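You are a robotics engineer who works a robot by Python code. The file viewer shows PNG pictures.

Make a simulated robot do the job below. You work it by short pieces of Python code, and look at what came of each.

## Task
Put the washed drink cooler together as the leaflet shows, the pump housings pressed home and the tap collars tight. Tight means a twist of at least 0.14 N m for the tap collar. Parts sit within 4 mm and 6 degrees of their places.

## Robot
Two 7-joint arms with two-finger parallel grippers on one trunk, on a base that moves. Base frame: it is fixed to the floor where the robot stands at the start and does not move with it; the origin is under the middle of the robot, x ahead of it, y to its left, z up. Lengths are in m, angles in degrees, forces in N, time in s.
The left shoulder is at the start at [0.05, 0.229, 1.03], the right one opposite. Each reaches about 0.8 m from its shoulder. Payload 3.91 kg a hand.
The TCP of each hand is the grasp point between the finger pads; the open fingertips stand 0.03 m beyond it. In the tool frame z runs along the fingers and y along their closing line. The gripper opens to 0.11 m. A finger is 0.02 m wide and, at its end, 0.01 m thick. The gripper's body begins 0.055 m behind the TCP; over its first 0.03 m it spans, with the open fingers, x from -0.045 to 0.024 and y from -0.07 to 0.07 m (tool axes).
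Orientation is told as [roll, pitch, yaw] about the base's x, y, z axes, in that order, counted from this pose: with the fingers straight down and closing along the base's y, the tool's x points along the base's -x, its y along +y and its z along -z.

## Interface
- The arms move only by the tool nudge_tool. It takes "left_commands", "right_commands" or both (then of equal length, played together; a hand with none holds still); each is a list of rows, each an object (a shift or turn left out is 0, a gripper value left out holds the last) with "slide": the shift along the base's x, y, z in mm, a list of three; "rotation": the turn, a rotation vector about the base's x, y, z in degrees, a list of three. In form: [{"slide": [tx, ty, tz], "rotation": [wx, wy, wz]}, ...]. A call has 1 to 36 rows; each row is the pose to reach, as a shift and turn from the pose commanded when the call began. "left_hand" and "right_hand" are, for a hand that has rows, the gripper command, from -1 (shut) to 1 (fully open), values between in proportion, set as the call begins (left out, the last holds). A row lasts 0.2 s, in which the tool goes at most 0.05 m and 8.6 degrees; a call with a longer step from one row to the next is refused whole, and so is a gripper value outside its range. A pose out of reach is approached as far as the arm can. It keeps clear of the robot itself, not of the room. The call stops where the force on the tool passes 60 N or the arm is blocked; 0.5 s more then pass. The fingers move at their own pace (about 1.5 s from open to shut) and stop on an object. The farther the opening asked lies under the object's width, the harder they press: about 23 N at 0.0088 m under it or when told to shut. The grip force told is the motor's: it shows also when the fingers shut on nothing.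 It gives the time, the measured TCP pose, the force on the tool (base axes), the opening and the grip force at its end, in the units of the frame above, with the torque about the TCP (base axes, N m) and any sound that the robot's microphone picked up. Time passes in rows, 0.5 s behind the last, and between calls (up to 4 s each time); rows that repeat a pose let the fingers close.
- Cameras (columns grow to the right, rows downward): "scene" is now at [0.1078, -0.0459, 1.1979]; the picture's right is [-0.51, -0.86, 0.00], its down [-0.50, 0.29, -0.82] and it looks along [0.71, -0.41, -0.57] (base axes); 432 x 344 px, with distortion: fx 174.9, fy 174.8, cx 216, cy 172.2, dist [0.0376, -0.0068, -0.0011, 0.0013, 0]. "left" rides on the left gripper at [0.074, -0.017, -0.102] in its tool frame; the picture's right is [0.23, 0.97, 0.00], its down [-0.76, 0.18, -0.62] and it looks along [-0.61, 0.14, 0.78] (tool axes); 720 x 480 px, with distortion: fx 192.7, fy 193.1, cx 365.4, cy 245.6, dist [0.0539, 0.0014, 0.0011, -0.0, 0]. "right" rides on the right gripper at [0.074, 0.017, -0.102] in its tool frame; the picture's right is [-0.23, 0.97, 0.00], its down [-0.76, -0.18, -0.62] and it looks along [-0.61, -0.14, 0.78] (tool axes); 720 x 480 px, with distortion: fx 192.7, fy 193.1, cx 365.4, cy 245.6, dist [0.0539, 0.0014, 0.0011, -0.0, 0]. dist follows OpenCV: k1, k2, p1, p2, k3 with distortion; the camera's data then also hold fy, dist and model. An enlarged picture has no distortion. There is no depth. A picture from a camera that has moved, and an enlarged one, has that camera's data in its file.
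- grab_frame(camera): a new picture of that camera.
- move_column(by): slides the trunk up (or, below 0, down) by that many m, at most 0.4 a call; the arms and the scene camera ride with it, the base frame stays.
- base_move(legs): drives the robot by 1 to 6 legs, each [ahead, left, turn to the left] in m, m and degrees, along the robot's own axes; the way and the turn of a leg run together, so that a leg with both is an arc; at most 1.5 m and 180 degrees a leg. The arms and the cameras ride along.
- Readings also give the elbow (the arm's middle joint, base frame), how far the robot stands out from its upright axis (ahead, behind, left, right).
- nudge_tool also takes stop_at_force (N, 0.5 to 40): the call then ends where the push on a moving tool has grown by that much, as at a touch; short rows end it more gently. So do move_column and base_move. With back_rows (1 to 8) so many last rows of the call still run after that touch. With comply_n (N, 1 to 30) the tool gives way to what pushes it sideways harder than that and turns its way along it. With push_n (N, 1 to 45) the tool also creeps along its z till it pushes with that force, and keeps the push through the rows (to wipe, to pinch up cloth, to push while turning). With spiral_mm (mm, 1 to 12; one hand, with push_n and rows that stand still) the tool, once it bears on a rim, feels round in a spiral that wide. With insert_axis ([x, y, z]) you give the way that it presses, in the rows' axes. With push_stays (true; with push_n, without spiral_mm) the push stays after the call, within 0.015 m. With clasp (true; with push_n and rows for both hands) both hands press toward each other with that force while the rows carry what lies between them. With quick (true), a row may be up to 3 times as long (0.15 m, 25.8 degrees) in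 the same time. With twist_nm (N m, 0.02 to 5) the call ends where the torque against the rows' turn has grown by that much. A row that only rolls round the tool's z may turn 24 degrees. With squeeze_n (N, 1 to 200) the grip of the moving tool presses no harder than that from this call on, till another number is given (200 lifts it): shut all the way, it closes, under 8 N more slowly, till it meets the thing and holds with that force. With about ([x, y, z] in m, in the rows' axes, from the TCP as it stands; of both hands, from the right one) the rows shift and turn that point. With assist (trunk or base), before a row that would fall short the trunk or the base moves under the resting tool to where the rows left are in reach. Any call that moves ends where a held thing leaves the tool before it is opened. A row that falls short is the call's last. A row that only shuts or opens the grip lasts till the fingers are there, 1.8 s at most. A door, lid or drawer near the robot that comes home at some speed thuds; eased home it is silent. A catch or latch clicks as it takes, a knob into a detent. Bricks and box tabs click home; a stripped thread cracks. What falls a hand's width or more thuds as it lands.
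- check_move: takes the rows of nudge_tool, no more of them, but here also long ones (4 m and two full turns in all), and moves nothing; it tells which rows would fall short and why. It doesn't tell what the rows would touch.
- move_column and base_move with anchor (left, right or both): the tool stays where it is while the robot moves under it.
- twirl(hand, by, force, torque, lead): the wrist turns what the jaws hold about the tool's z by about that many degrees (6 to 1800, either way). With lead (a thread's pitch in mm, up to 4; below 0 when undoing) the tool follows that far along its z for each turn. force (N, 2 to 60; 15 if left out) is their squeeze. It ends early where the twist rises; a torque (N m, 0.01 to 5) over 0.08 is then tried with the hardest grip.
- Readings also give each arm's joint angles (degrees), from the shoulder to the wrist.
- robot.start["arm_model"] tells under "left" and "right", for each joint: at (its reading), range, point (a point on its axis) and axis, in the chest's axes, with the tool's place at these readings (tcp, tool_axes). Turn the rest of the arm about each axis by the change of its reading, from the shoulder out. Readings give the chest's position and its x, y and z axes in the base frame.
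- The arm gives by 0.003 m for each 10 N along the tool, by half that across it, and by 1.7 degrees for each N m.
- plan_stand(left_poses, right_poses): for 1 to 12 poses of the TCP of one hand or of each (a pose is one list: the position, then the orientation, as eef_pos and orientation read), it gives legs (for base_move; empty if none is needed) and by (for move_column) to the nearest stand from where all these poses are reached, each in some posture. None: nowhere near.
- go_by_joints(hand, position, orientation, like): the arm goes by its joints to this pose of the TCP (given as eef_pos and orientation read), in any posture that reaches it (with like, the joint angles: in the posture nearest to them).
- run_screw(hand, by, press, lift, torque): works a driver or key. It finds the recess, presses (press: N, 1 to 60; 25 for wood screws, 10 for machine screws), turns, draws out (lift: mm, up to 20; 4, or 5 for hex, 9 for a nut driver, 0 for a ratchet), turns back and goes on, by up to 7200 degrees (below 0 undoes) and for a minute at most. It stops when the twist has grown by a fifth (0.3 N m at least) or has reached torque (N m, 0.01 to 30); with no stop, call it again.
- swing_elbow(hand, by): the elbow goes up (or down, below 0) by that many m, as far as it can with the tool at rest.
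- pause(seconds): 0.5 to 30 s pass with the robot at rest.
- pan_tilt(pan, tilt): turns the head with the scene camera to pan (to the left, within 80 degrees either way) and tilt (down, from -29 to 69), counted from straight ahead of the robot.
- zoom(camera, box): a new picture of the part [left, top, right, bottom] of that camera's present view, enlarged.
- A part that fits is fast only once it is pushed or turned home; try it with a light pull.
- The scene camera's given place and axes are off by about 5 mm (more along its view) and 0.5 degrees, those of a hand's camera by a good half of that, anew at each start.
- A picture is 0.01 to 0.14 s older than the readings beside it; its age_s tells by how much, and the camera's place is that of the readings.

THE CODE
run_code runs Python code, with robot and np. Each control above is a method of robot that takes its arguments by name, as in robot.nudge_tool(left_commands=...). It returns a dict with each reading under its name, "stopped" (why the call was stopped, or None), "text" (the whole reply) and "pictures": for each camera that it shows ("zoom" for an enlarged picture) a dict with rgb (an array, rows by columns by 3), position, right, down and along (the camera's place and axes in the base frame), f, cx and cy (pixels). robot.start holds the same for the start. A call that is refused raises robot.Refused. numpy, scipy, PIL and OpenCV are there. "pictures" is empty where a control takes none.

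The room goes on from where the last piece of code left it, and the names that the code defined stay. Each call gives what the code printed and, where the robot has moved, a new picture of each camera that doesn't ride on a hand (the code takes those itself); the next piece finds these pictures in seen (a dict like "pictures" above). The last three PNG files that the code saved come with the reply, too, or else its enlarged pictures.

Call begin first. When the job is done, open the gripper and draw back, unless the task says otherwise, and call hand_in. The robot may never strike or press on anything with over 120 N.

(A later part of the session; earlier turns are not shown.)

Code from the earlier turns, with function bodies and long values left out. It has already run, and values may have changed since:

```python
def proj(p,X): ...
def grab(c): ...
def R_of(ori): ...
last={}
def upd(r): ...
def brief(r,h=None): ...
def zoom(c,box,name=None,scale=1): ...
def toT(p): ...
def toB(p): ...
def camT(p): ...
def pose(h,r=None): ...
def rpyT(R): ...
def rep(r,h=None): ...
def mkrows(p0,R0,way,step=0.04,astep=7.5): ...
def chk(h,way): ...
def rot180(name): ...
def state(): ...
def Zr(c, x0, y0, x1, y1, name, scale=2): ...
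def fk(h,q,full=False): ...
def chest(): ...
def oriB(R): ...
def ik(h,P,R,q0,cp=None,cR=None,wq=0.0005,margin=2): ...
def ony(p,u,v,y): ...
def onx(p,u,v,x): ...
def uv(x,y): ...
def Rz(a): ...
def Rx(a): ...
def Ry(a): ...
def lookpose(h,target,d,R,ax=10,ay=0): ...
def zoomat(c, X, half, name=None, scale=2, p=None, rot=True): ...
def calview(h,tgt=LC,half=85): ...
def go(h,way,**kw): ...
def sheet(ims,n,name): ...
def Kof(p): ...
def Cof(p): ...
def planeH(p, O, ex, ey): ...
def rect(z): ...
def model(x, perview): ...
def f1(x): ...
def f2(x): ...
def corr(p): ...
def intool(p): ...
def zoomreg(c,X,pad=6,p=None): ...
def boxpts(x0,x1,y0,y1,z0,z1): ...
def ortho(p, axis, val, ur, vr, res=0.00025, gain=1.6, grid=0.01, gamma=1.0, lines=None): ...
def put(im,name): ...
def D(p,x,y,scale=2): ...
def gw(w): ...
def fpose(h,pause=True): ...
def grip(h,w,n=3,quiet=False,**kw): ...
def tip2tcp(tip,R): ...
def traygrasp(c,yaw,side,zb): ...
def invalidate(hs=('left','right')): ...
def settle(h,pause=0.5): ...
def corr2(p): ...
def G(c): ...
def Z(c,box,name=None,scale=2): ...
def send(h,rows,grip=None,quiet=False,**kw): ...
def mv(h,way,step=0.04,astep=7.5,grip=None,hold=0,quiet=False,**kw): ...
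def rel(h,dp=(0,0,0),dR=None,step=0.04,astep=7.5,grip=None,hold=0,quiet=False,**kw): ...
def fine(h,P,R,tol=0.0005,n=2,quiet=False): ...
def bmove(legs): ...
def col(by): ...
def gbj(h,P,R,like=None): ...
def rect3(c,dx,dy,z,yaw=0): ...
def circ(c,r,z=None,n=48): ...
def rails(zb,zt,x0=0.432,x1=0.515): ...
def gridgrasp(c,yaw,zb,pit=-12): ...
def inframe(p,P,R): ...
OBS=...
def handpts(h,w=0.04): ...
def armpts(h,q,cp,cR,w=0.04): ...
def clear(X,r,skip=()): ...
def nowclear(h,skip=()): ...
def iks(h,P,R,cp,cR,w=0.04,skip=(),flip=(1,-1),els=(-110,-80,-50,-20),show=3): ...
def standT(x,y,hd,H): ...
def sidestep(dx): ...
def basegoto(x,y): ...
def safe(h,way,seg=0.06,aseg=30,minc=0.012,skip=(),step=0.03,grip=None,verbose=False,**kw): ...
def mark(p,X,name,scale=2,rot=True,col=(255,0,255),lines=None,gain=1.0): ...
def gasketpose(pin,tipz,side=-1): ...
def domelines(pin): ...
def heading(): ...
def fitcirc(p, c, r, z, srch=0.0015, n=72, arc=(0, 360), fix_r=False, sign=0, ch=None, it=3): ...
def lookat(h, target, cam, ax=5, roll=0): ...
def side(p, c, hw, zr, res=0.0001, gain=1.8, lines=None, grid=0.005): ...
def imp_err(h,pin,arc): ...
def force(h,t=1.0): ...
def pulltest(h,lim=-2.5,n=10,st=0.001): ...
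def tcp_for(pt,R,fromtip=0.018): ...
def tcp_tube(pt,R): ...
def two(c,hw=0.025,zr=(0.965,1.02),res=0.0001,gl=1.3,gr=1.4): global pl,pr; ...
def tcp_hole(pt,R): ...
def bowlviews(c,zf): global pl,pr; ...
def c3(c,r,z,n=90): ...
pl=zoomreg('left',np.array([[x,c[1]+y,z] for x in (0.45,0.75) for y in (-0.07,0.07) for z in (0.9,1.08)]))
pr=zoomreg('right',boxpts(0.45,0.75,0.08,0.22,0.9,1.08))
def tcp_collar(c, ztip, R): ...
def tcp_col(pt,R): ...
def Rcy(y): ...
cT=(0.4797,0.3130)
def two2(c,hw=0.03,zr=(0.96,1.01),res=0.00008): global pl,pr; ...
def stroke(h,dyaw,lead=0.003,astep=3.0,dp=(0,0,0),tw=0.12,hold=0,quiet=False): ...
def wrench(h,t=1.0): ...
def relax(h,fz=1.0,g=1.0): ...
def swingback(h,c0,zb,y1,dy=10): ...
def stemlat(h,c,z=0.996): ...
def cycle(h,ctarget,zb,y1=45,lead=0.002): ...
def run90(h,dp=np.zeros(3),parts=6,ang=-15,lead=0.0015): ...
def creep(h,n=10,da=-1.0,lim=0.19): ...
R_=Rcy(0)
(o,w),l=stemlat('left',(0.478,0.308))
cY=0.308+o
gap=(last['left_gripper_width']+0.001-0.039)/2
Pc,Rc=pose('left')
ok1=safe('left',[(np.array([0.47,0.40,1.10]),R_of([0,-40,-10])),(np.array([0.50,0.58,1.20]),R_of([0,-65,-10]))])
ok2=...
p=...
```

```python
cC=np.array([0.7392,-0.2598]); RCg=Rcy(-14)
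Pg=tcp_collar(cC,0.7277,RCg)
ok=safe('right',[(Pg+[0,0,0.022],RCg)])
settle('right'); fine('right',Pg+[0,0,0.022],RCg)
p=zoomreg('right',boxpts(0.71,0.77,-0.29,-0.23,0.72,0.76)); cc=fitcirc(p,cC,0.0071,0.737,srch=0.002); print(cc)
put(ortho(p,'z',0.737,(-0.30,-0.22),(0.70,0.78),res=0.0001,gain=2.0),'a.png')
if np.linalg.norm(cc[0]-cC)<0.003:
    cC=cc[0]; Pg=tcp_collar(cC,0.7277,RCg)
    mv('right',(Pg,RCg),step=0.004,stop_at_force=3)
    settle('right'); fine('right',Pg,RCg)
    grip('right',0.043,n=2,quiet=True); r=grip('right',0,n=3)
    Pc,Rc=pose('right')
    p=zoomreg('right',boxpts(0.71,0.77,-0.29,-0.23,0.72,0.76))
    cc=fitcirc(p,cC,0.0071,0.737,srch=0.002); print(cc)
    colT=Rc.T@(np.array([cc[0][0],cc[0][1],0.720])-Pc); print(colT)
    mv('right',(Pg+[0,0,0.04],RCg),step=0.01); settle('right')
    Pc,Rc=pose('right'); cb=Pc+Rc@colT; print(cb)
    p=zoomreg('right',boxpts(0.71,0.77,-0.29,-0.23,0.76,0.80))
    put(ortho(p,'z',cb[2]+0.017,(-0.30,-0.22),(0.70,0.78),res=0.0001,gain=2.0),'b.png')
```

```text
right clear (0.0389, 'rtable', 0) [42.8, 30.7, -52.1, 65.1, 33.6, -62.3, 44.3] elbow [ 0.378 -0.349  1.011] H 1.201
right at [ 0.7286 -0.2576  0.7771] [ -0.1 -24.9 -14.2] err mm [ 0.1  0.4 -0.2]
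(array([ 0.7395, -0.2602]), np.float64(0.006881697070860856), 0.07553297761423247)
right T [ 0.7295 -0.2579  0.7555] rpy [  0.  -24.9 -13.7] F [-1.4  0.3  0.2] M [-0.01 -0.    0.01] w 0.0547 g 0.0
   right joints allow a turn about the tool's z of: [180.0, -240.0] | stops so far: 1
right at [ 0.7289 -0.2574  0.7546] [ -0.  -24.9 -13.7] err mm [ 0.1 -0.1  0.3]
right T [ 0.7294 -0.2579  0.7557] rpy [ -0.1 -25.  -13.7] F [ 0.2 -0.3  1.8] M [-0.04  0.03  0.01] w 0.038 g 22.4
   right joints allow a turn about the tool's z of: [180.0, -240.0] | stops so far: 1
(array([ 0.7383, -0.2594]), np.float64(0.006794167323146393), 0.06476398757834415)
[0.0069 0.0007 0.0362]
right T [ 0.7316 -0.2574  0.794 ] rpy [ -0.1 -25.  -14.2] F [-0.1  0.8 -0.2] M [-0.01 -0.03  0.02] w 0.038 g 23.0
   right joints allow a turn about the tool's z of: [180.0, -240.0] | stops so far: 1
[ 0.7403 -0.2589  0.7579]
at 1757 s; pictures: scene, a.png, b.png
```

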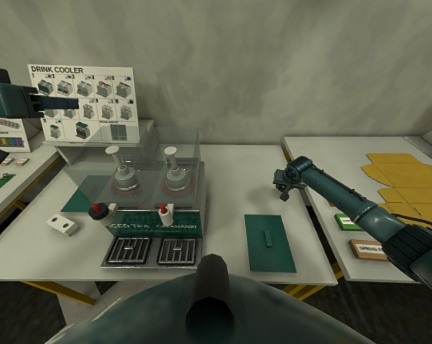

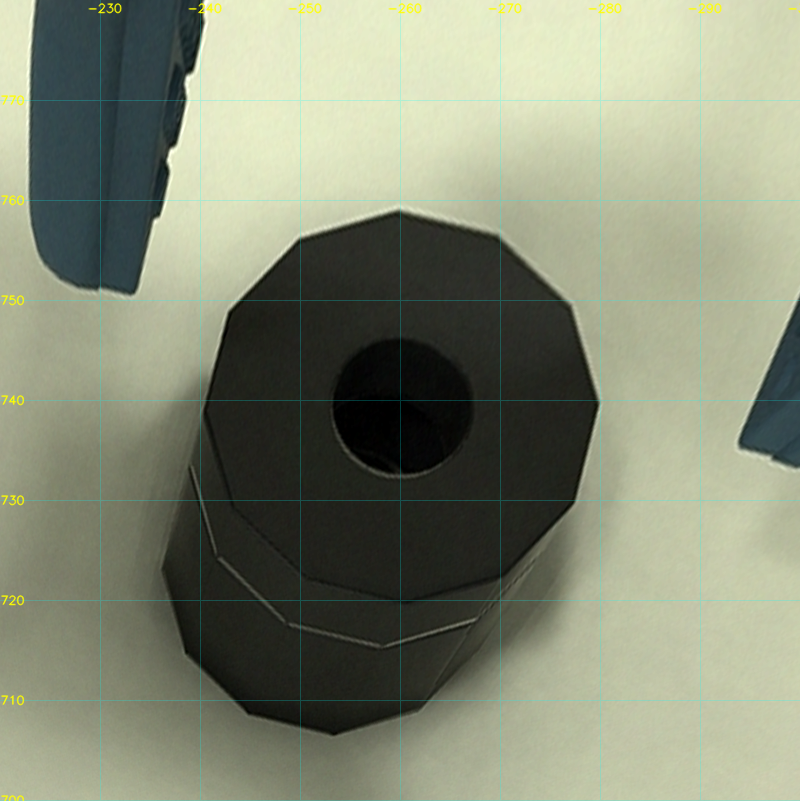

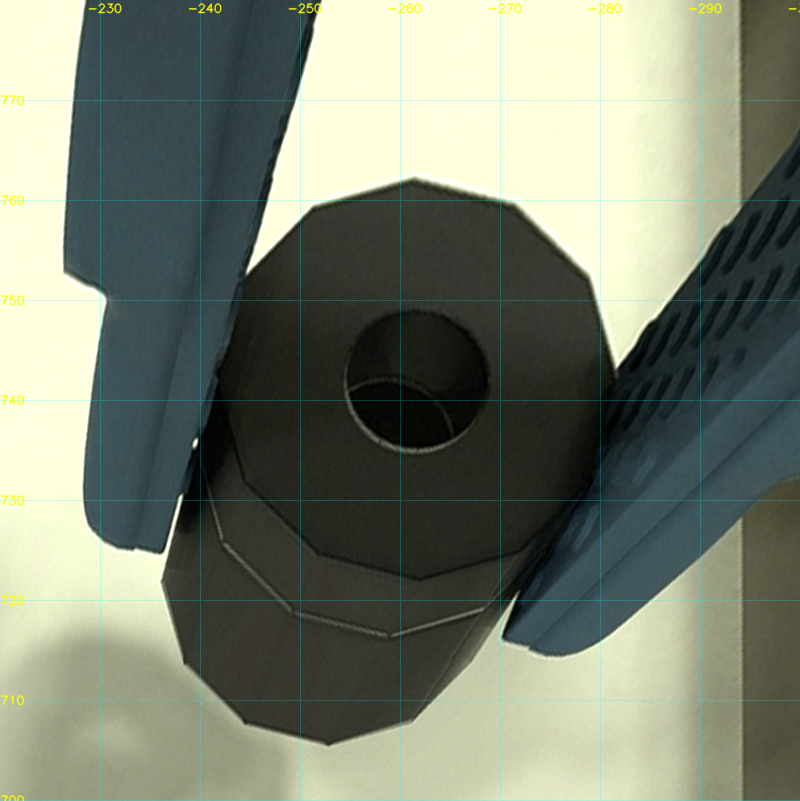

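```python
colT=Rc.T@(np.array([0.7412,-0.2612,0.7757-0.017])-Pc); print(colT)
ok=safe('right',[(np.array([0.70,-0.24,0.90]),Rcy(0)),(np.array([0.58,-0.22,1.06]),Rcy(0))])
if ok:
    basegoto(0.04,0.02); basegoto(0.04,0.22)
    print(pose('left')[0],pose('right')[0])
    Po,Ro=lookat('left',(0.479,0.152,0.99),(0.385,0.57,1.01)); print(Po,rpyT(Ro))
    ok=safe('left',[(np.array([0.47,0.54,1.14]),R_of([0,-75,-40])),(Po,Ro)],verbose=True)
```

```text
[ 0.0053 -0.0014  0.0361]
right clear (0.2196, 'rtable', 78) [53.4, 52.7, -39.9, 123.8, 59.7, -103.3, 52.5] elbow [ 0.351 -0.445  1.097] H 1.201
base [0.0373 0.0204 1.201 ] heading 0.9 None
  took 1.4
base [0.0411 0.2143 1.2021] heading 1.1 None
  took 2.4
[0.5007 0.5556 1.1999] [ 0.4964 -0.0229  1.0582]
[0.4259 0.4655 1.0697] [ -0.     -82.3273 -77.3261]
[0.485 0.548 1.17 ] (0.1677, 'bowlL', 47) [101.1, 98.1, -93.1, 128.6, 85.4, -27.5, 9.7] [0.058 0.753 1.198]
[0.47 0.54 1.14] (0.1605, 'bowlL', 47) [106.1, 101.0, -106.9, 124.0, 134.2, -23.5, -49.3] [0.044 0.751 1.185]
[0.448 0.503 1.105] (0.1455, 'bowlL', 50) [113.7, 96.5, -123.4, 118.1, 163.7, -36.8, -86.4] [0.071 0.758 1.184]
left T [0.4363 0.4931 1.0938] rpy [ -3.2 -79.5 -61.3] F [-0.7  0.7  0.6] M [-0.02 -0.02  0.01] w 0.0553 g 0.1
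   left hand out of reach, approached as far as the arm can: row 2 (row 2: joint 3, 5 at its end (1 is at the shoulder); short by 0.02 m and 7.0 degrees) | left joints allow a turn about the tool's z of: [80.0, -260.0] | stops so far: 1
[0.426 0.465 1.07 ] (0.1329, 'bowlL', 50) [131.8, 95.9, -143.3, 116.6, 165.1, -41.9, -90.7] [0.075 0.756 1.178]
at 1771 s; pictures: scene
```

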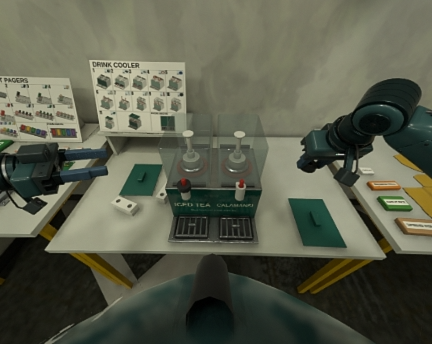

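```python
invalidate(['left']); settle('left'); Pl,Rl=pose('left'); print(Pl,rpyT(Rl),last['left_joint angles'],'cam',Pl+Rl@np.array([0.074,-0.017,-0.102]))
cT=(0.4792,0.1520)
P2=tcp_col((cT[0],cT[1],1.008),Rcy(15))
ok=safe('right',[(np.array([0.47,0.06,1.065]),Rcy(10)),(P2+[0,0,0.02],Rcy(15)),(P2,Rcy(15))],verbose=True)
def two2(c,hw=0.03,zr=(0.96,1.01),res=0.00008,own='right'):
    global pl,pr
    B=np.array([[c[0]+dx,c[1]+dy,z] for dx in(-hw,hw) for dy in (-hw,hw) for z in zr])
    pl=zoomreg('left',B); pr=zoomreg('right',B)
    a,b=(pl,pr) if own=='left' else (pr,pl)
    put(side(a,c,hw,(zr[0]-0.01,zr[1]),res=res,gain=1.8),'a.png')
    put(side(b,c,hw,zr,res=res,gain=1.9),'b.png')
if ok:
    settle('right'); fine('right',P2,Rcy(15)); settle('left')
    two2(cT,zr=(0.965,1.035),res=0.0001)
```

```text
[0.4367 0.4934 1.0937] [ -3.4  -79.4  -61.23] [131.6, 95.8, -143.1, 116.6, 165.0, -41.9, -90.5] cam [0.3719 0.5887 1.0399]
[0.483 0.019 1.062] (0.0479, 'bowlR', 50) [59.9, 49.7, -47.7, 126.7, 61.4, -103.2, 56.8] [ 0.288 -0.236  1.104]
[0.47  0.06  1.065] (0.0503, 'bowlR', 50) [64.9, 44.9, -53.3, 127.5, 63.0, -103.6, 59.0] [ 0.314 -0.214  1.112]
[0.469 0.105 1.064] (0.0395, 'bowlR', 47) [69.1, 37.7, -59.7, 125.0, 61.5, -103.4, 62.9] [ 0.342 -0.18   1.119]
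[0.469 0.151 1.063] (0.0371, 'bowlR', 47) [73.6, 30.6, -65.4, 121.6, 61.5, -102.2, 66.2] [ 0.366 -0.149  1.13 ]
[0.469 0.151 1.043] (0.0337, 'tapR', 50) [71.4, 31.7, -67.8, 122.0, 58.6, -99.5, 66.3] [ 0.356 -0.155  1.123]
right clear (0.0337, 'tapR', 50) [71.4, 31.7, -67.8, 122.0, 58.6, -99.5, 66.3] elbow [ 0.356 -0.155  1.123] H 1.203
right at [0.4683 0.1506 1.043 ] [ -0.  -24.9  15. ] err mm [ 0.4  0.  -0.1]
view heading 4.5 left dir [-0.08  1.  ]
view heading -76.0 left dir [0.97 0.24]
at 1779 s; pictures: scene, a.png, b.png
```

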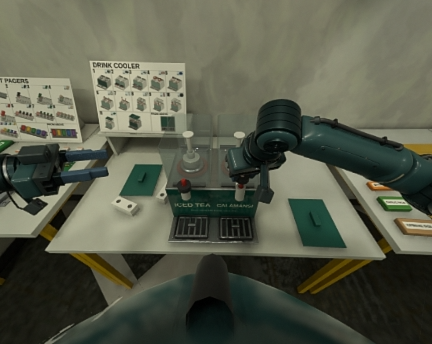

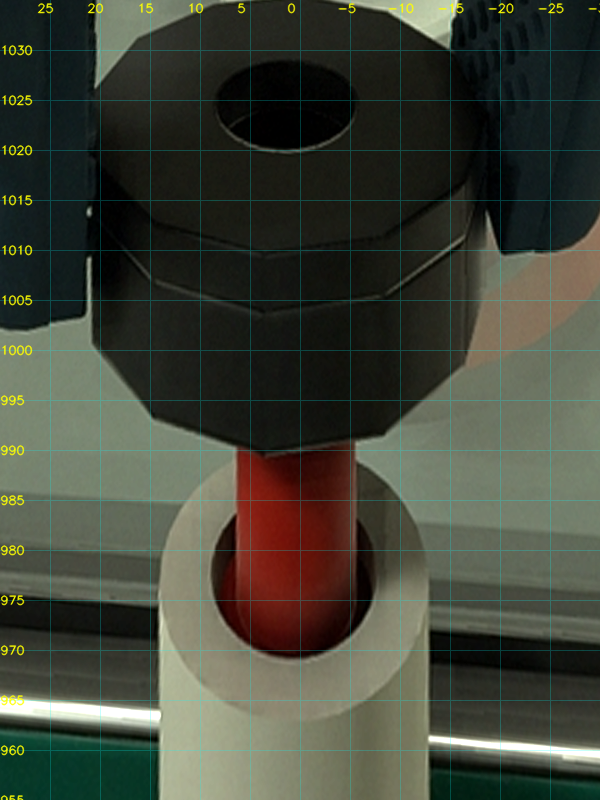

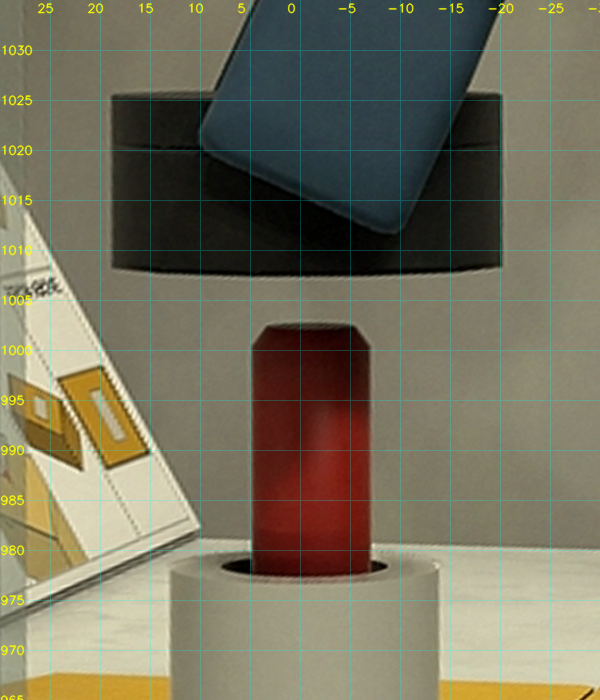

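```python
P3=pose('right')[0]+np.array([0.0004,-0.0008,-0.012])
mv('right',(P3,Rcy(15)),step=0.003,quiet=True); settle('right'); fine('right',P3,Rcy(15),tol=0.0004)
P4=P3+[0,0,-0.0155]
mv('right',(P4,Rcy(15)),step=0.0015,stop_at_force=2.5); settle('right'); print(pose('right')[0],P4)
two2(cT)
```

```text
right at [0.4699 0.1504 1.0314] [ -0.  -24.9  15. ] err mm [ 0.1  0.3 -0. ]
right T [0.4699 0.15   1.0156] rpy [  0.  -24.9  15. ] F [ 0.4 -0.3 -0.3] M [-0.01 -0.01 -0.01] w 0.038 g 22.8
   right joints allow a turn about the tool's z of: [120.0, -250.0] | stops so far: 1
[0.4698 0.15   1.0156] [0.47   0.1507 1.0159]
view heading 4.6 left dir [-0.08  1.  ]
view heading -76.0 left dir [0.97 0.24]
at 1785 s; pictures: scene, a.png, b.png
```

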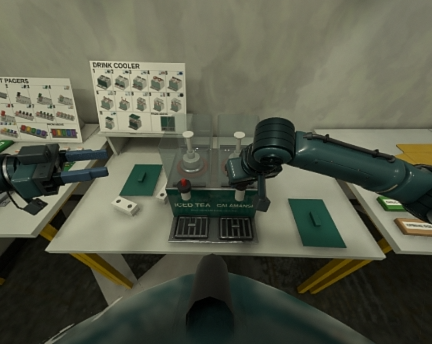

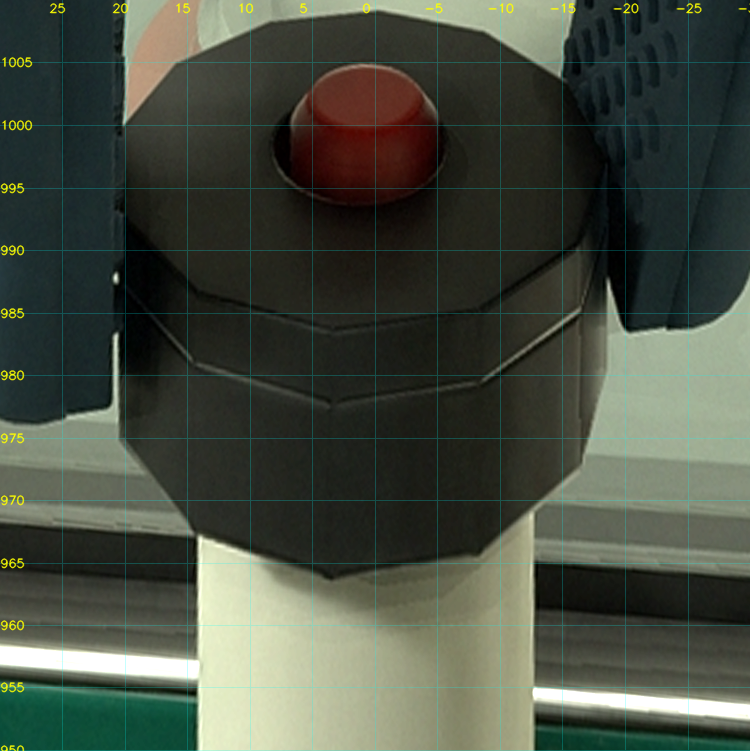

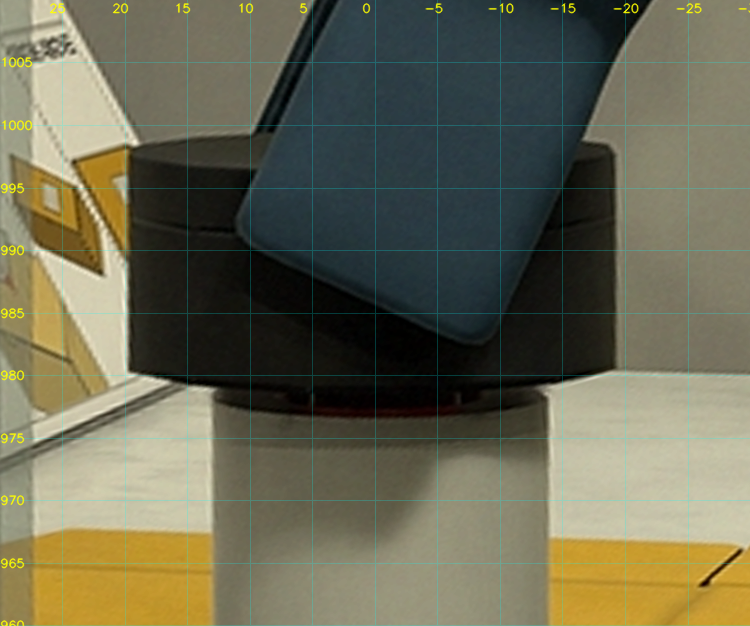

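```python
rel('right',(-0.0006,-0.0005,-0.001),step=0.001,hold=1,quiet=True)
rel('right',(0,0,-0.011),step=0.001,stop_at_force=2.5); settle('right'); print(pose('right')[0],wrench('right',1.0))
two2(cT)
```

```text
right T [0.471  0.1505 1.0077] rpy [ -0.1 -24.9  15.1] F [-0.4  0.  -0.2] M [-0.02  0.02  0.01] w 0.038 g 22.1
STOPPED stopped in row 10 (right hand): the force on the tool changed by as much as was asked; the commanded pose now lies on the row's line, as far along as the tool got
   right joints allow a turn about the tool's z of: [120.0, -260.0] | stops so far: 1 | stopped in row 10 (right hand): the force on the tool changed by as much as was asked; the commanded pose now lies on the row's line, as far along as the tool got
[0.4709 0.1505 1.0077] (array([-0.6174,  0.8117,  0.3   ]), array([-0.2548, -0.0204, -0.0093]))
view heading 5.0 left dir [-0.09  1.  ]
view heading -76.0 left dir [0.97 0.24]
at 1790 s; pictures: scene, a.png, b.png
```

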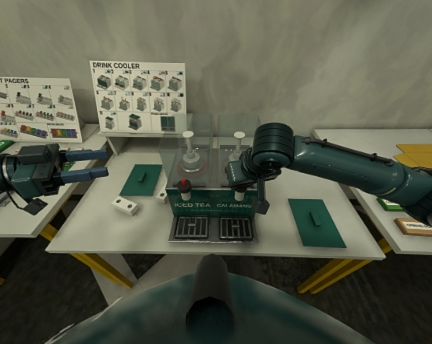

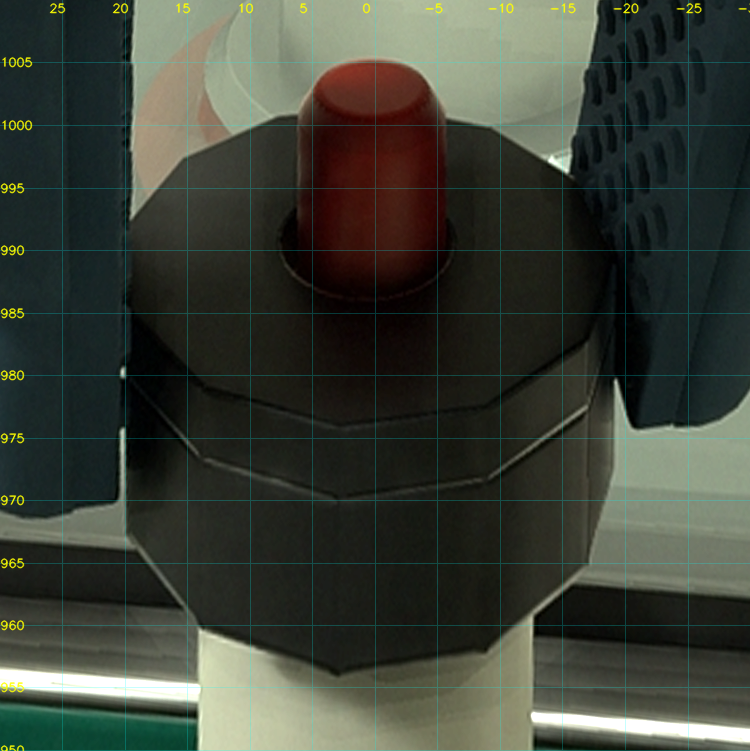

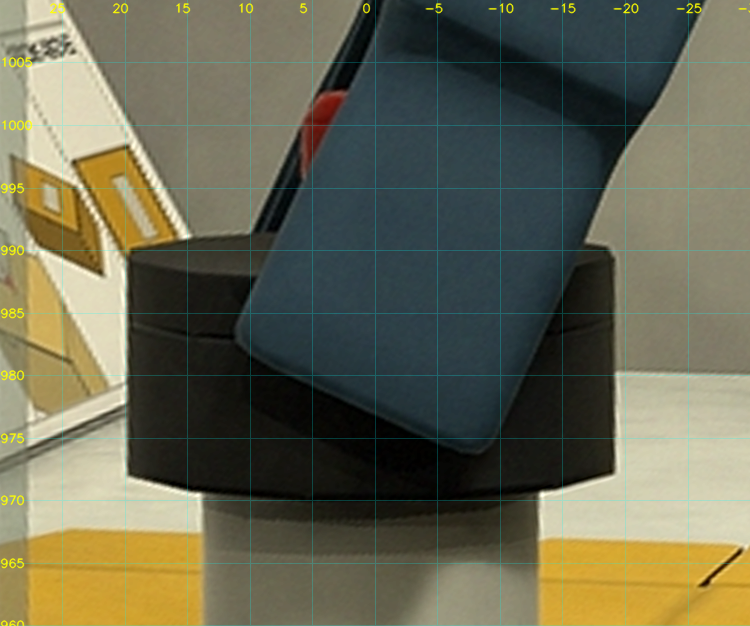

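```python
run90_slow=run90
def run90_fast(h,dp=np.zeros(3),parts=3,ang=-30,lead=0.002):
    for i in range(parts):
        f,m=wrench(h,0.6)
        dz=np.clip((f[2]-1.2)/2500,-0.001,0.0015)
        r=stroke(h,ang,lead=lead,dp=np.array(dp)/parts+np.array([f[0]/9000,f[1]/9000,dz]),quiet=True,tw=0.10)
        settle(h); f,m=wrench(h,0.6)
        print('yaw %.1f'%rpyT(pose(h)[1])[2],'F',np.round(f,1),'M',np.round(m,3),'c',np.round(pose(h)[0]+pose(h)[1]@colT,4),r['stopped'],r.get('heard'))
        if r['stopped'] or m[2]>0.09: return False
    return True
run90=run90_fast
ok=run90('right',parts=2)
print(last['right_joint angles'],nowclear('right',skip=('tapR',)))
if ok: ok=cycle('right',(0.4795,0.1525),0.9718)
print(nowclear('right',skip=('tapR',)))
two2(cT)
```

```text
yaw -14.9 F [-2.9  0.3  1.1] M [-0.283 -0.019  0.029] c [0.4801 0.1506 0.9731] None None
yaw -44.9 F [-0.3  0.9  1.9] M [-0.243  0.253  0.016] c [0.479  0.1518 0.9736] None None
[87.5, 18.4, -91.9, 107.4, 68.9, -105.4, 132.9] (0.0134, 'bowlR', 8)
at [0.4813 0.1513 0.9722] [  0.  -24.8  45. ] [91.5, 42.4, -96.2, 120.5, 73.3, -64.8, 38.2] None
collar at [0.4798 0.1514] stem off 0.9
w 0.0385
yaw 15.4 F [-0.8 -1.4 -0.6] M [ 0.02  -0.093  0.003] c [0.4796 0.1513 0.9716] None None
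yaw -14.6 F [-2.2 -0.1  0. ] M [-0.041  0.061  0.009] c [0.4802 0.151  0.9724] None None
yaw -44.6 F [-5.6  1.7  0.7] M [-0.006 -0.103  0.005] c [0.4795 0.1512 0.972 ] None None
(0.0114, 'bowlR', 8)
view heading -55.2 left dir [0.82 0.57]
view heading -76.1 left dir [0.97 0.24]
at 1823 s; pictures: scene, a.png, b.png
```

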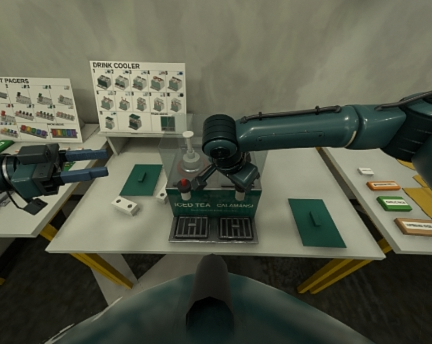

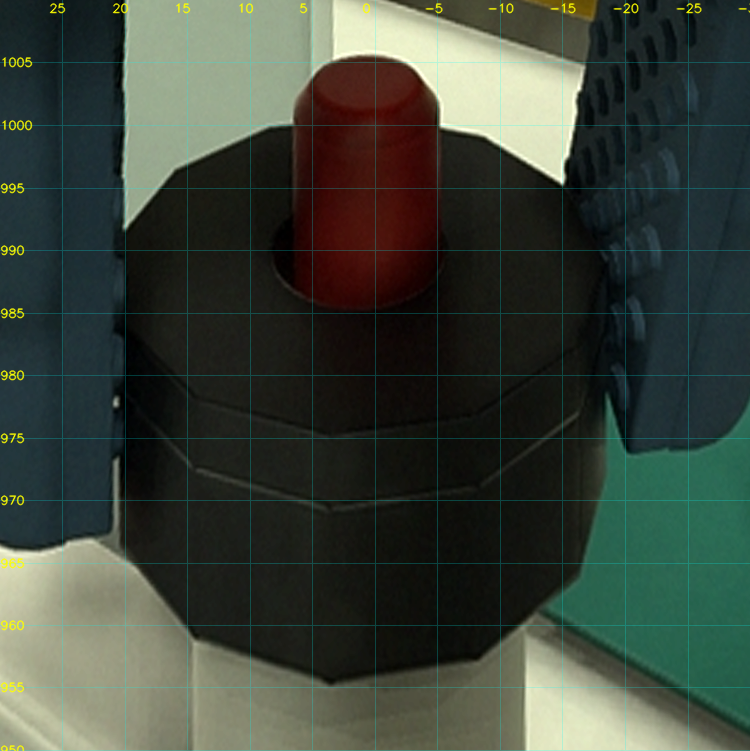

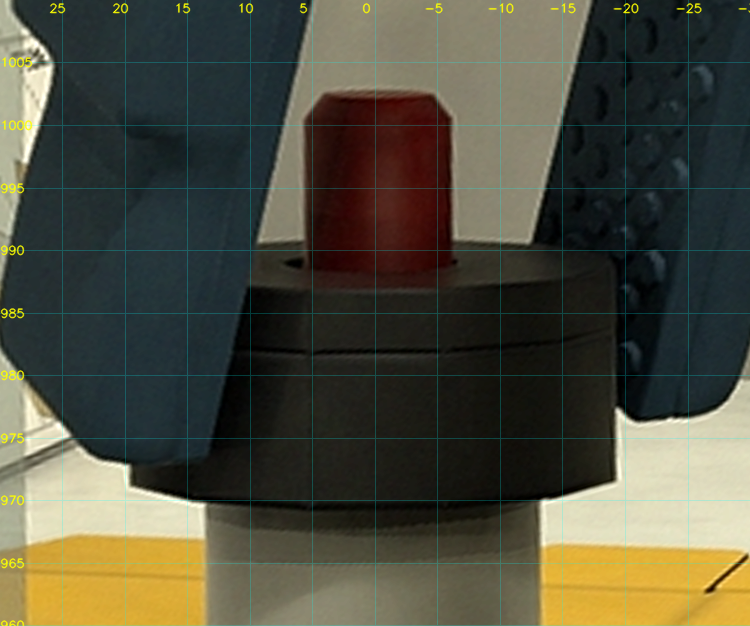

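```python
zb=0.9713
for k in range(4):
    ok=cycle('right',(0.4787,0.1522),zb); zb-=0.0005
    if not ok: break
two2(cT)
```

```text
at [0.4801 0.1513 0.9713] [  0.1 -25.3  45. ] [95.2, 42.1, -100.8, 120.8, 73.6, -61.3, 39.6] None
collar at [0.4807 0.1511] stem off -0.6
w 0.0383
yaw 14.9 F [ 0.6 -0.2 -0.2] M [ 0.028  0.007 -0.017] c [0.4785 0.1543 0.9717] None None
yaw -15.0 F [-2.5  0.1  0.7] M [ 0.027 -0.014 -0.011] c [0.4801 0.1555 0.9715] None None
yaw -45.3 F [-2.9  0.5  0. ] M [-0.059  0.006  0.041] c [0.4774 0.1559 0.9712] None None
at [0.4793 0.1566 0.971 ] [  0.1 -25.   44.7] [94.7, 41.3, -100.1, 120.8, 73.5, -62.2, 40.5] None
collar at [0.4785 0.1554] stem off -0.3
w 0.0381
yaw 14.9 F [-1.9 -0.8  3.6] M [-0.018  0.044  0.045] c [0.4779 0.1562 0.9711] None None
yaw -15.0 F [-3.1 -0.3  0.3] M [-0.013 -0.043  0.016] c [0.4774 0.1552 0.9707] None None
yaw -44.9 F [-3.7  1.   0.6] M [ 0.003 -0.035  0.065] c [0.479  0.1553 0.971 ] None None
at [0.4775 0.1556 0.9715] [  0.4 -24.8  45.2] [95.2, 41.5, -100.5, 120.8, 74.0, -61.9, 40.0] None
collar at [0.4781 0.154 ] stem off -1.1
w 0.0381
yaw 15.1 F [-1.3  0.6  2.2] M [-0.015  0.039 -0.018] c [0.4797 0.1551 0.9707] None None
yaw -15.1 F [-5.6 -1.8 -0.7] M [0.127 0.001 0.011] c [0.4785 0.1546 0.9701] None None
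yaw -45.1 F [-6.4 -1.7  2.7] M [ 0.172 -0.136 -0.005] c [0.4782 0.1548 0.9703] None None
at [0.4797 0.1545 0.9711] [  0.  -25.2  45.1] [95.6, 41.5, -101.5, 120.7, 73.5, -61.0, 40.1] None
collar at [0.4786 0.1543] stem off 1.2
w 0.038
yaw 15.3 F [-3.8  0.4  2.4] M [-0.072 -0.154  0.001] c [0.4784 0.1544 0.9705] None None
yaw -14.7 F [-4.4 -0.6  0.1] M [-0.223  0.072  0.034] c [0.4782 0.1549 0.9702] None None
yaw -45.0 F [-4.2 -1.5  2.3] M [0.058 0.042 0.026] c [0.4795 0.1534 0.9706] None None
view heading -56.0 left dir [0.83 0.56]
view heading -76.0 left dir [0.97 0.24]
at 1926 s; pictures: scene, a.png, b.png
```

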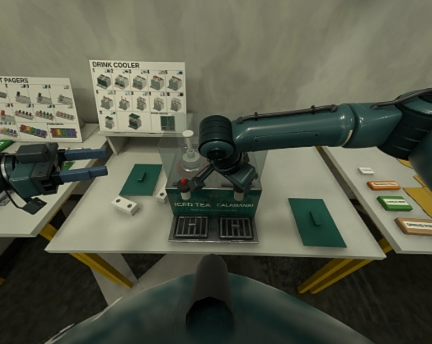

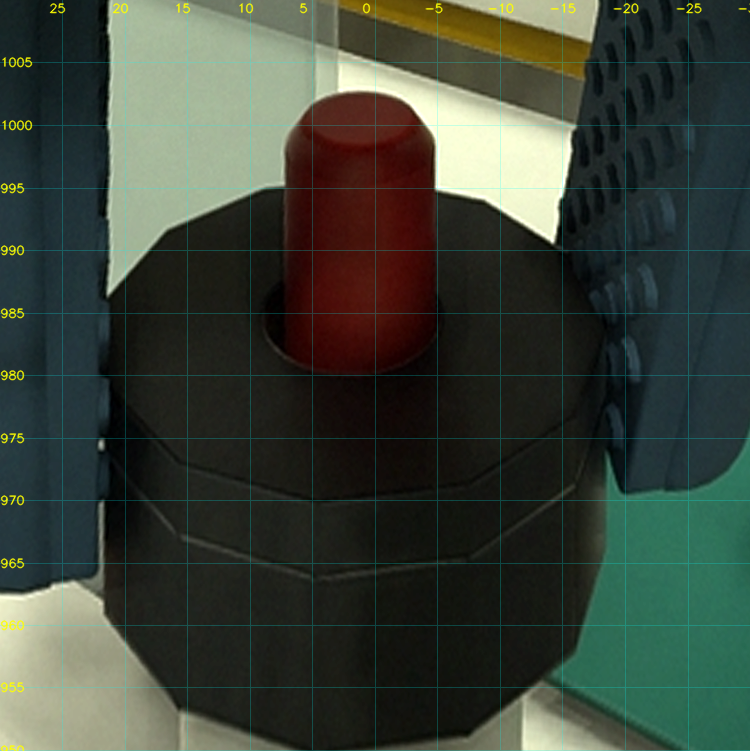

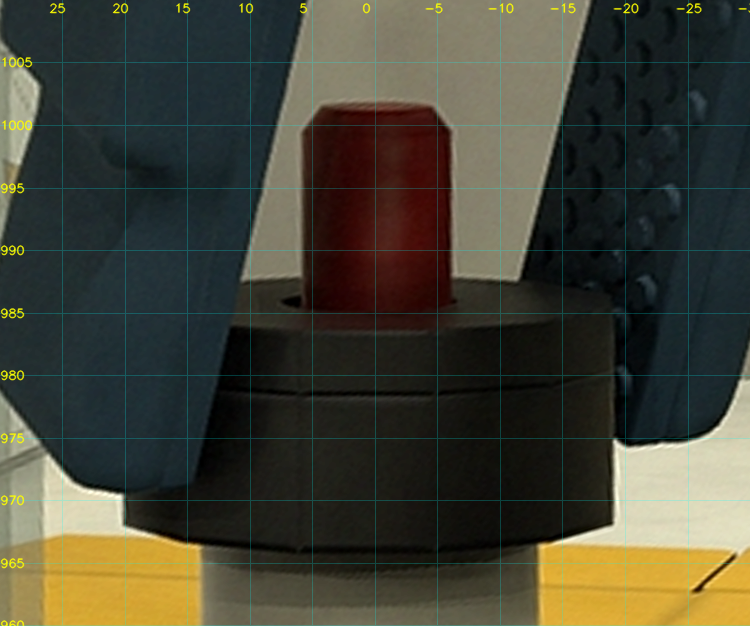

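```python
zb=0.9693
for k in range(3):
    ok=cycle('right',(0.4772,0.1522),zb); zb-=0.0005
    if not ok: break
two2(cT)
```

```text
at [0.4792 0.1542 0.9711] [ -0.  -24.8  45.2] [94.5, 41.5, -99.4, 120.4, 74.1, -62.8, 39.3] None
collar at [0.4788 0.1547] stem off 1.7
w 0.0385
yaw 15.2 F [-0.1  0.5  0.4] M [0.013 0.032 0.035] c [0.48   0.1544 0.9688] None None
yaw -15.0 F [-2.4  0.3  0.3] M [ 0.024 -0.007 -0.014] c [0.4788 0.1556 0.9681] None None
yaw -44.9 F [-1.7 -1.8  5.6] M [0.021 0.017 0.017] c [0.478  0.1567 0.9685] None None
at [0.4799 0.1559 0.9683] [ -0.  -24.7  45.2] [95.3, 41.3, -100.2, 120.6, 74.2, -62.4, 39.9] None
collar at [0.4779 0.156 ] stem off 1.0
w 0.0383
yaw 14.6 F [-3.1 -0.3  1.2] M [-0.012  0.003 -0.032] c [0.4777 0.156  0.9676] None None
yaw -15.5 F [ 0.8  0.1 -0.7] M [ 0.007  0.042 -0.054] c [0.4775 0.1566 0.9692] None None
yaw -45.3 F [-2.5  0.6  0.6] M [-0.005 -0.039 -0.003] c [0.4764 0.1577 0.97  ] None None
at [0.4775 0.1558 0.9688] [  0.5 -24.9  44.9] [95.8, 41.1, -101.5, 120.6, 74.2, -61.0, 40.3] None
collar at [0.4772 0.157 ] stem off 0.5
w 0.0382
yaw 14.7 F [-4.8 -1.5  0.5] M [ 0.021 -0.063  0.028] c [0.4781 0.1575 0.9683] None None
yaw -15.4 F [-3.2 -1.2  1. ] M [0.022 0.019 0.004] c [0.4771 0.1572 0.9675] None None
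yaw -44.9 F [0.3 1.4 3.2] M [ 0.    -0.006  0.039] c [0.4781 0.1573 0.9694] None None
view heading -55.3 left dir [0.82 0.57]
view heading -76.0 left dir [0.97 0.24]
at 2004 s; pictures: scene, a.png, b.png
```

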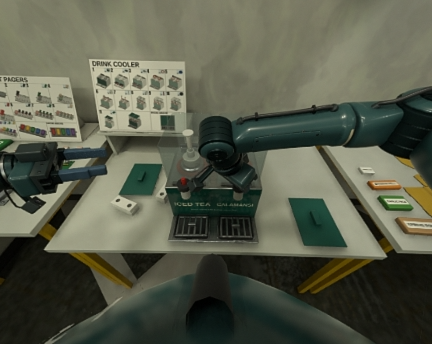

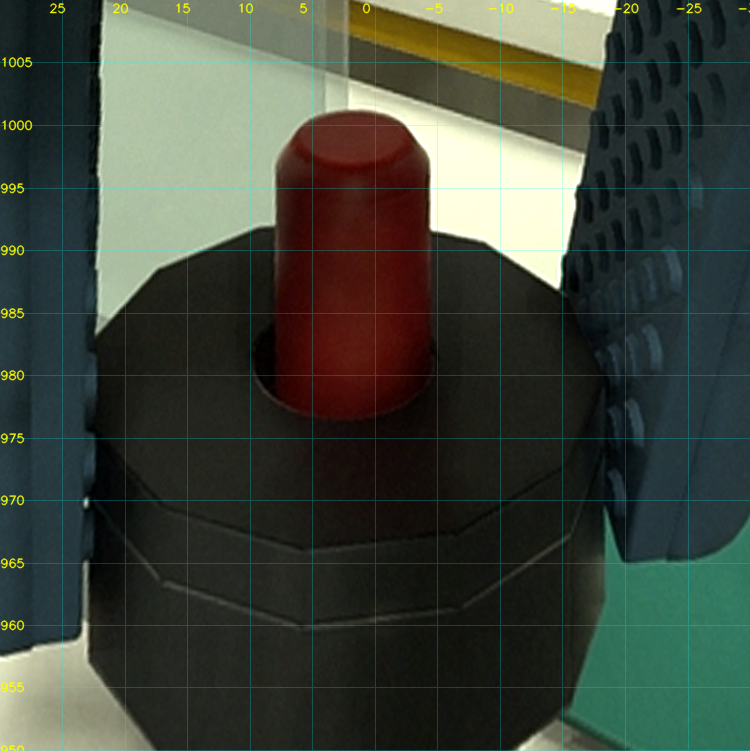

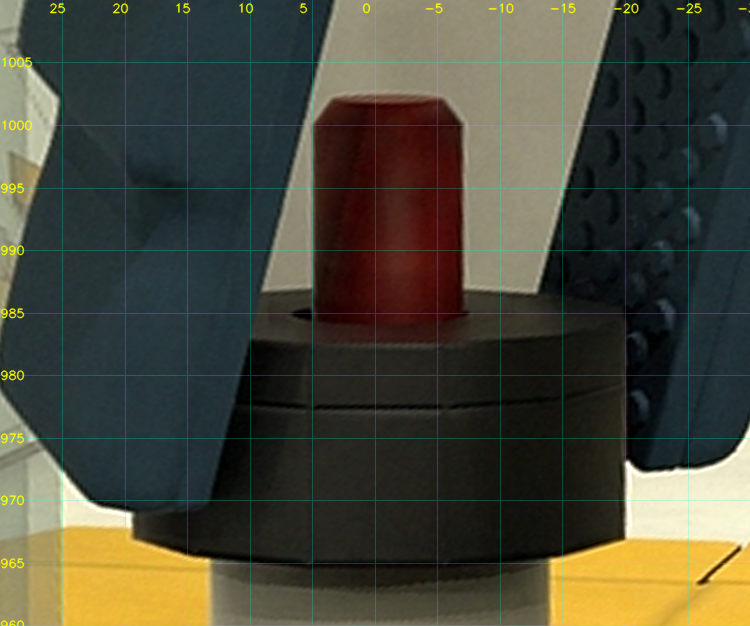

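```python
rel('right',(0,-0.004,0.0005),step=0.001,hold=1)
run90=run90_slow
zb=0.9675
for k in range(2):
    ok=cycle('right',(0.4775,0.1505),zb,lead=0.0015); zb-=0.0005
    if not ok: break
two2(cT)
```

```text
right T [0.4712 0.1609 1.0026] rpy [  0.4 -25.1 -44.8] F [-1.5  1.2  0.5] M [0.04 0.06 0.02] w 0.0382 g 23.3
   right joints allow a turn about the tool's z of: [40.0, -310.0] | stops so far: 1
at [0.4786 0.1531 0.9666] [  0.3 -24.9  44.8] [94.8, 41.7, -100.8, 120.9, 73.4, -61.7, 40.3] None
collar at [0.4784 0.1525] stem off -0.1
w 0.0383
yaw 30.1 F [-0.4 -0.6 -0.3] M [ 0.025 -0.034 -0.006] c [0.4801 0.153  0.9665] None None
yaw 14.9 F [-2.  -1.3  2.9] M [0.23  0.054 0.021] c [0.4811 0.1532 0.9663] None None
yaw 0.1 F [-2.  -0.2  2.4] M [ 0.189  0.04  -0.025] c [0.4796 0.1528 0.9658] None None
yaw -14.9 F [-0.3 -0.5 -0.2] M [ 0.081  0.022 -0.034] c [0.4796 0.1516 0.9672] None None
yaw -30.3 F [-2.8  1.   0.1] M [ 0.011 -0.061  0.021] c [0.4791 0.1519 0.9662] None None
yaw -44.9 F [-0.1 -1.1  0.4] M [0.009 0.018 0.018] c [0.4788 0.152  0.9673] None None
at [0.4801 0.1519 0.9676] [  0.1 -25.   44.9] [95.3, 41.7, -101.0, 120.7, 73.6, -61.5, 40.0] None
collar at [0.479  0.1524] stem off 0.3
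w 0.0383
yaw 29.9 F [-2.1 -0.8  3.3] M [ 0.003  0.033 -0.002] c [0.4797 0.153  0.9667] None None
yaw 14.8 F [-2.6  0.2  0.4] M [-0.105 -0.056  0.015] c [0.4808 0.1525 0.9676] None None
yaw -0.0 F [-3.  -0.3 -0.7] M [-0.221 -0.086 -0.013] c [0.4801 0.1533 0.9667] None None
yaw -14.8 F [-5.1 -1.9  1. ] M [0.072 0.019 0.009] c [0.479  0.1533 0.9668] None None
yaw -30.2 F [-1.2 -1.9  3.2] M [ 0.054  0.038 -0.017] c [0.479  0.1521 0.9672] None None
yaw -44.9 F [-1.3 -0.1 -0.4] M [-0.018  0.006 -0.019] c [0.4801 0.1513 0.9672] None None
view heading -55.4 left dir [0.82 0.57]
view heading -76.0 left dir [0.97 0.24]
at 2098 s; pictures: scene, a.png, b.png
```

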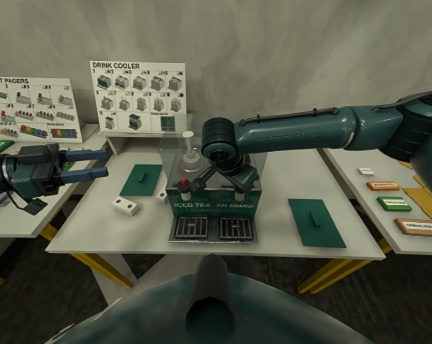

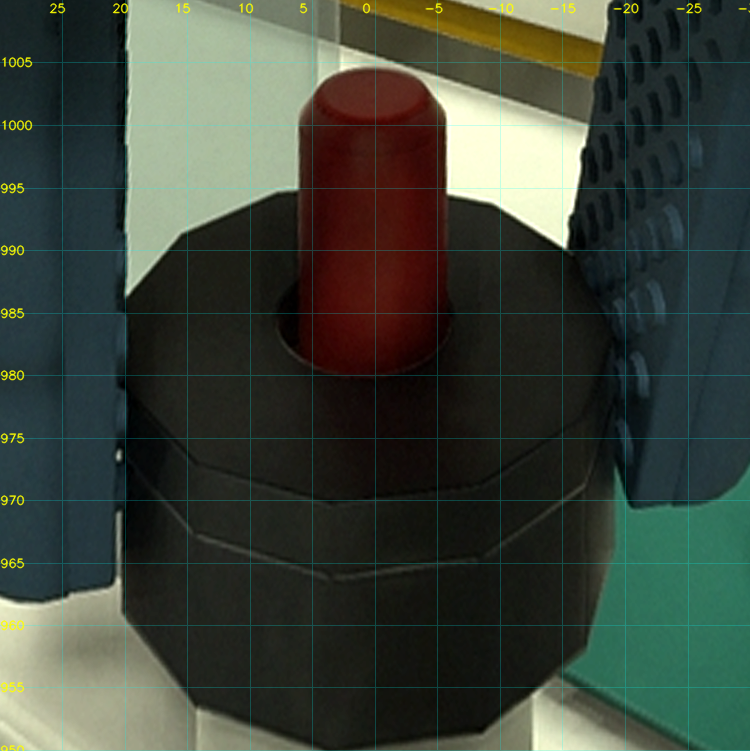

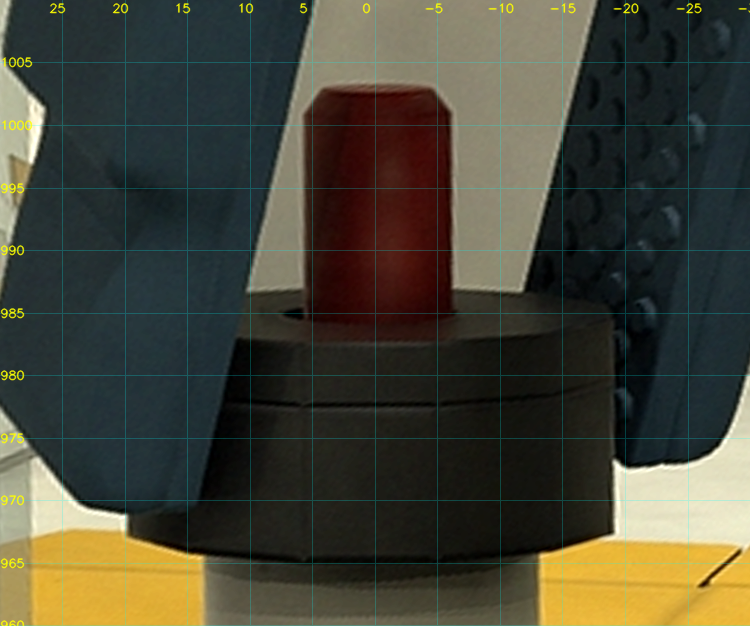

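```python
zb=0.9665
for k in range(2):
    ok=cycle('right',(0.4775,0.1515),zb,lead=0.0015); zb-=0.0004
    if not ok: break
two2(cT)
```

```text
at [0.4803 0.1516 0.9662] [  0.  -25.   44.9] [95.4, 42.0, -101.3, 120.8, 73.6, -61.2, 39.8] None
collar at [0.4794 0.1517] stem off 1.1
w 0.0382
yaw 30.3 F [-4.7 -0.1  3. ] M [-0.117 -0.185 -0.008] c [0.4794 0.1526 0.9667] None None
yaw 15.1 F [ 0.7 -0.5 -0.6] M [-0.007 -0.012  0.006] c [0.4798 0.1521 0.9668] None None
yaw -0.0 F [-2.5  1.  -0.1] M [-0.26  -0.089  0.023] c [0.4796 0.1507 0.9662] None None
yaw -15.1 F [-2.5 -0.2  0.5] M [-0.027  0.022  0.032] c [0.4803 0.1521 0.9656] None None
yaw -30.2 F [-4.9 -2.8  2.1] M [0.091 0.034 0.014] c [0.4792 0.1518 0.9652] None None
yaw -44.9 F [-3.6 -2.1  1.8] M [0.035 0.002 0.023] c [0.4799 0.1526 0.9659] None None
at [0.4803 0.1518 0.9654] [ -0.1 -25.1  45.2] [96.1, 41.7, -102.4, 120.8, 73.5, -60.5, 40.0] None
collar at [0.4801 0.1526] stem off 0.4
w 0.0382
right T [0.471  0.1469 1.001 ] rpy [  0.5 -25.   35.3] F [-0.3 -0.8  1.6] M [ 0.    0.04 -0.16] w 0.0382 g 23.3
STOPPED stopped in row 11 (right hand): the torque grew by the amount asked; the commanded pose is now the measured one
   right joints allow a turn about the tool's z of: [150.0, -240.0] | stops so far: 1 | stopped in row 11 (right hand): the torque grew by the amount asked; the commanded pose is now the measured one
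yaw 35.3 F [-1.4 -0.9  1.1] M [-0.012  0.015 -0.168] c [0.4803 0.1521 0.9661] stopped in row 11 (right hand): the torque grew by the amount asked; the commanded pose is now the measured one None
view heading 25.4 left dir [-0.43  0.9 ]
view heading -76.0 left dir [0.97 0.24]
at 2166 s; pictures: scene, a.png, b.png
```

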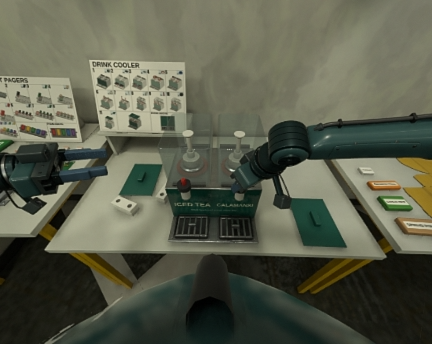

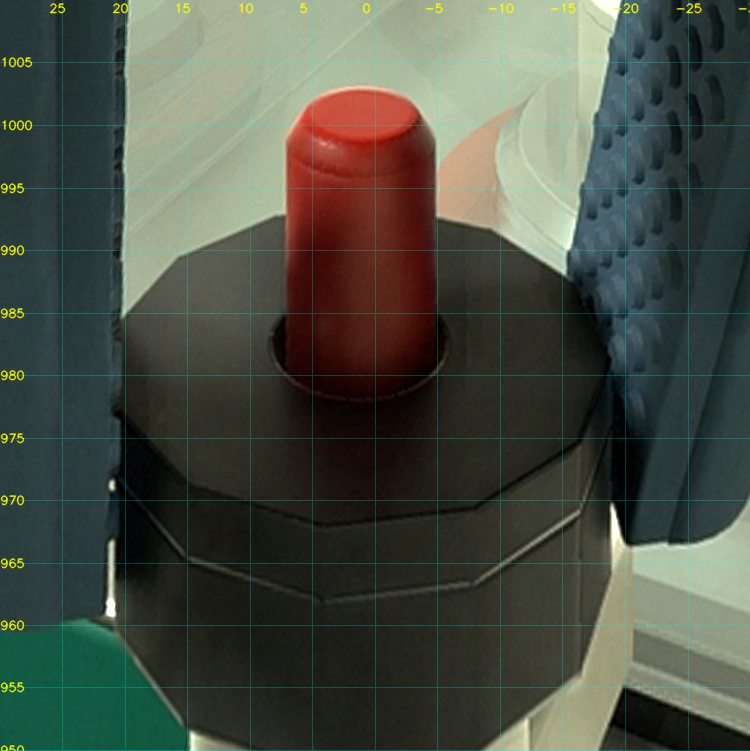

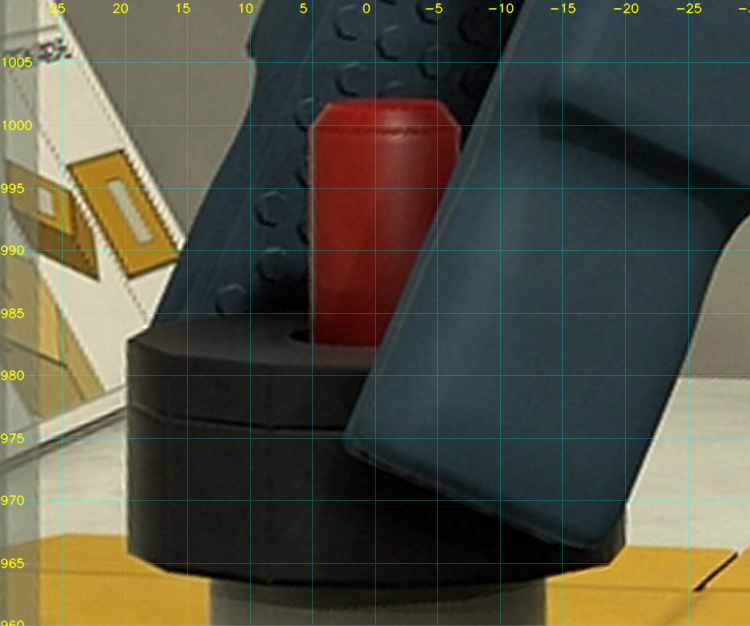

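```python
def tstep(h,da):
    f,m=wrench(h,0.6)
    dz=np.clip((f[2]-1.2)/2500,-0.0008,0.001)
    r=stroke(h,da,lead=0.002,astep=0.5,dp=(f[0]/12000,f[1]/12000,dz),tw=None,hold=2,quiet=True)
    m0=last[h+'_moment'][2]
    W=[wrench(h,1.0) for _ in range(2)]; f=np.mean([w[0] for w in W],0); m=np.mean([w[1] for w in W],0)
    print('rpy',np.round(rpyT(pose(h)[1]),1),'F',np.round(f,1),'M',np.round(m,3),'end',m0,'c',np.round(pose(h)[0]+pose(h)[1]@colT,4),r['stopped'],r.get('heard'),last[h+'_gripper_width'])
    return m[2]
for da in (-4,-4,-4,-4,-3,-3,-3):
    mz=tstep('right',da)
    if mz>0.21: break
```

```text
rpy [  0.5 -24.8  32. ] F [-2.8 -0.5  0.4] M [0.03  0.006 0.106] end 0.13 c [0.4803 0.1534 0.9653] None None 0.0381
rpy [  0.6 -25.   28.5] F [-3.4  0.6  0.2] M [-0.148 -0.09   0.12 ] end 0.17 c [0.4803 0.1527 0.966 ] None None 0.0381
rpy [  0.6 -24.9  25.3] F [-3.4 -0.   0.7] M [-0.031 -0.015  0.163] end 0.23 c [0.4803 0.1522 0.9663] None None 0.0381
rpy [  0.5 -24.7  22.4] F [-3.6  0.1  0. ] M [-0.182 -0.129  0.213] end 0.2 c [0.481  0.1543 0.9671] None None 0.0381
at 2184 s; pictures: scene
```

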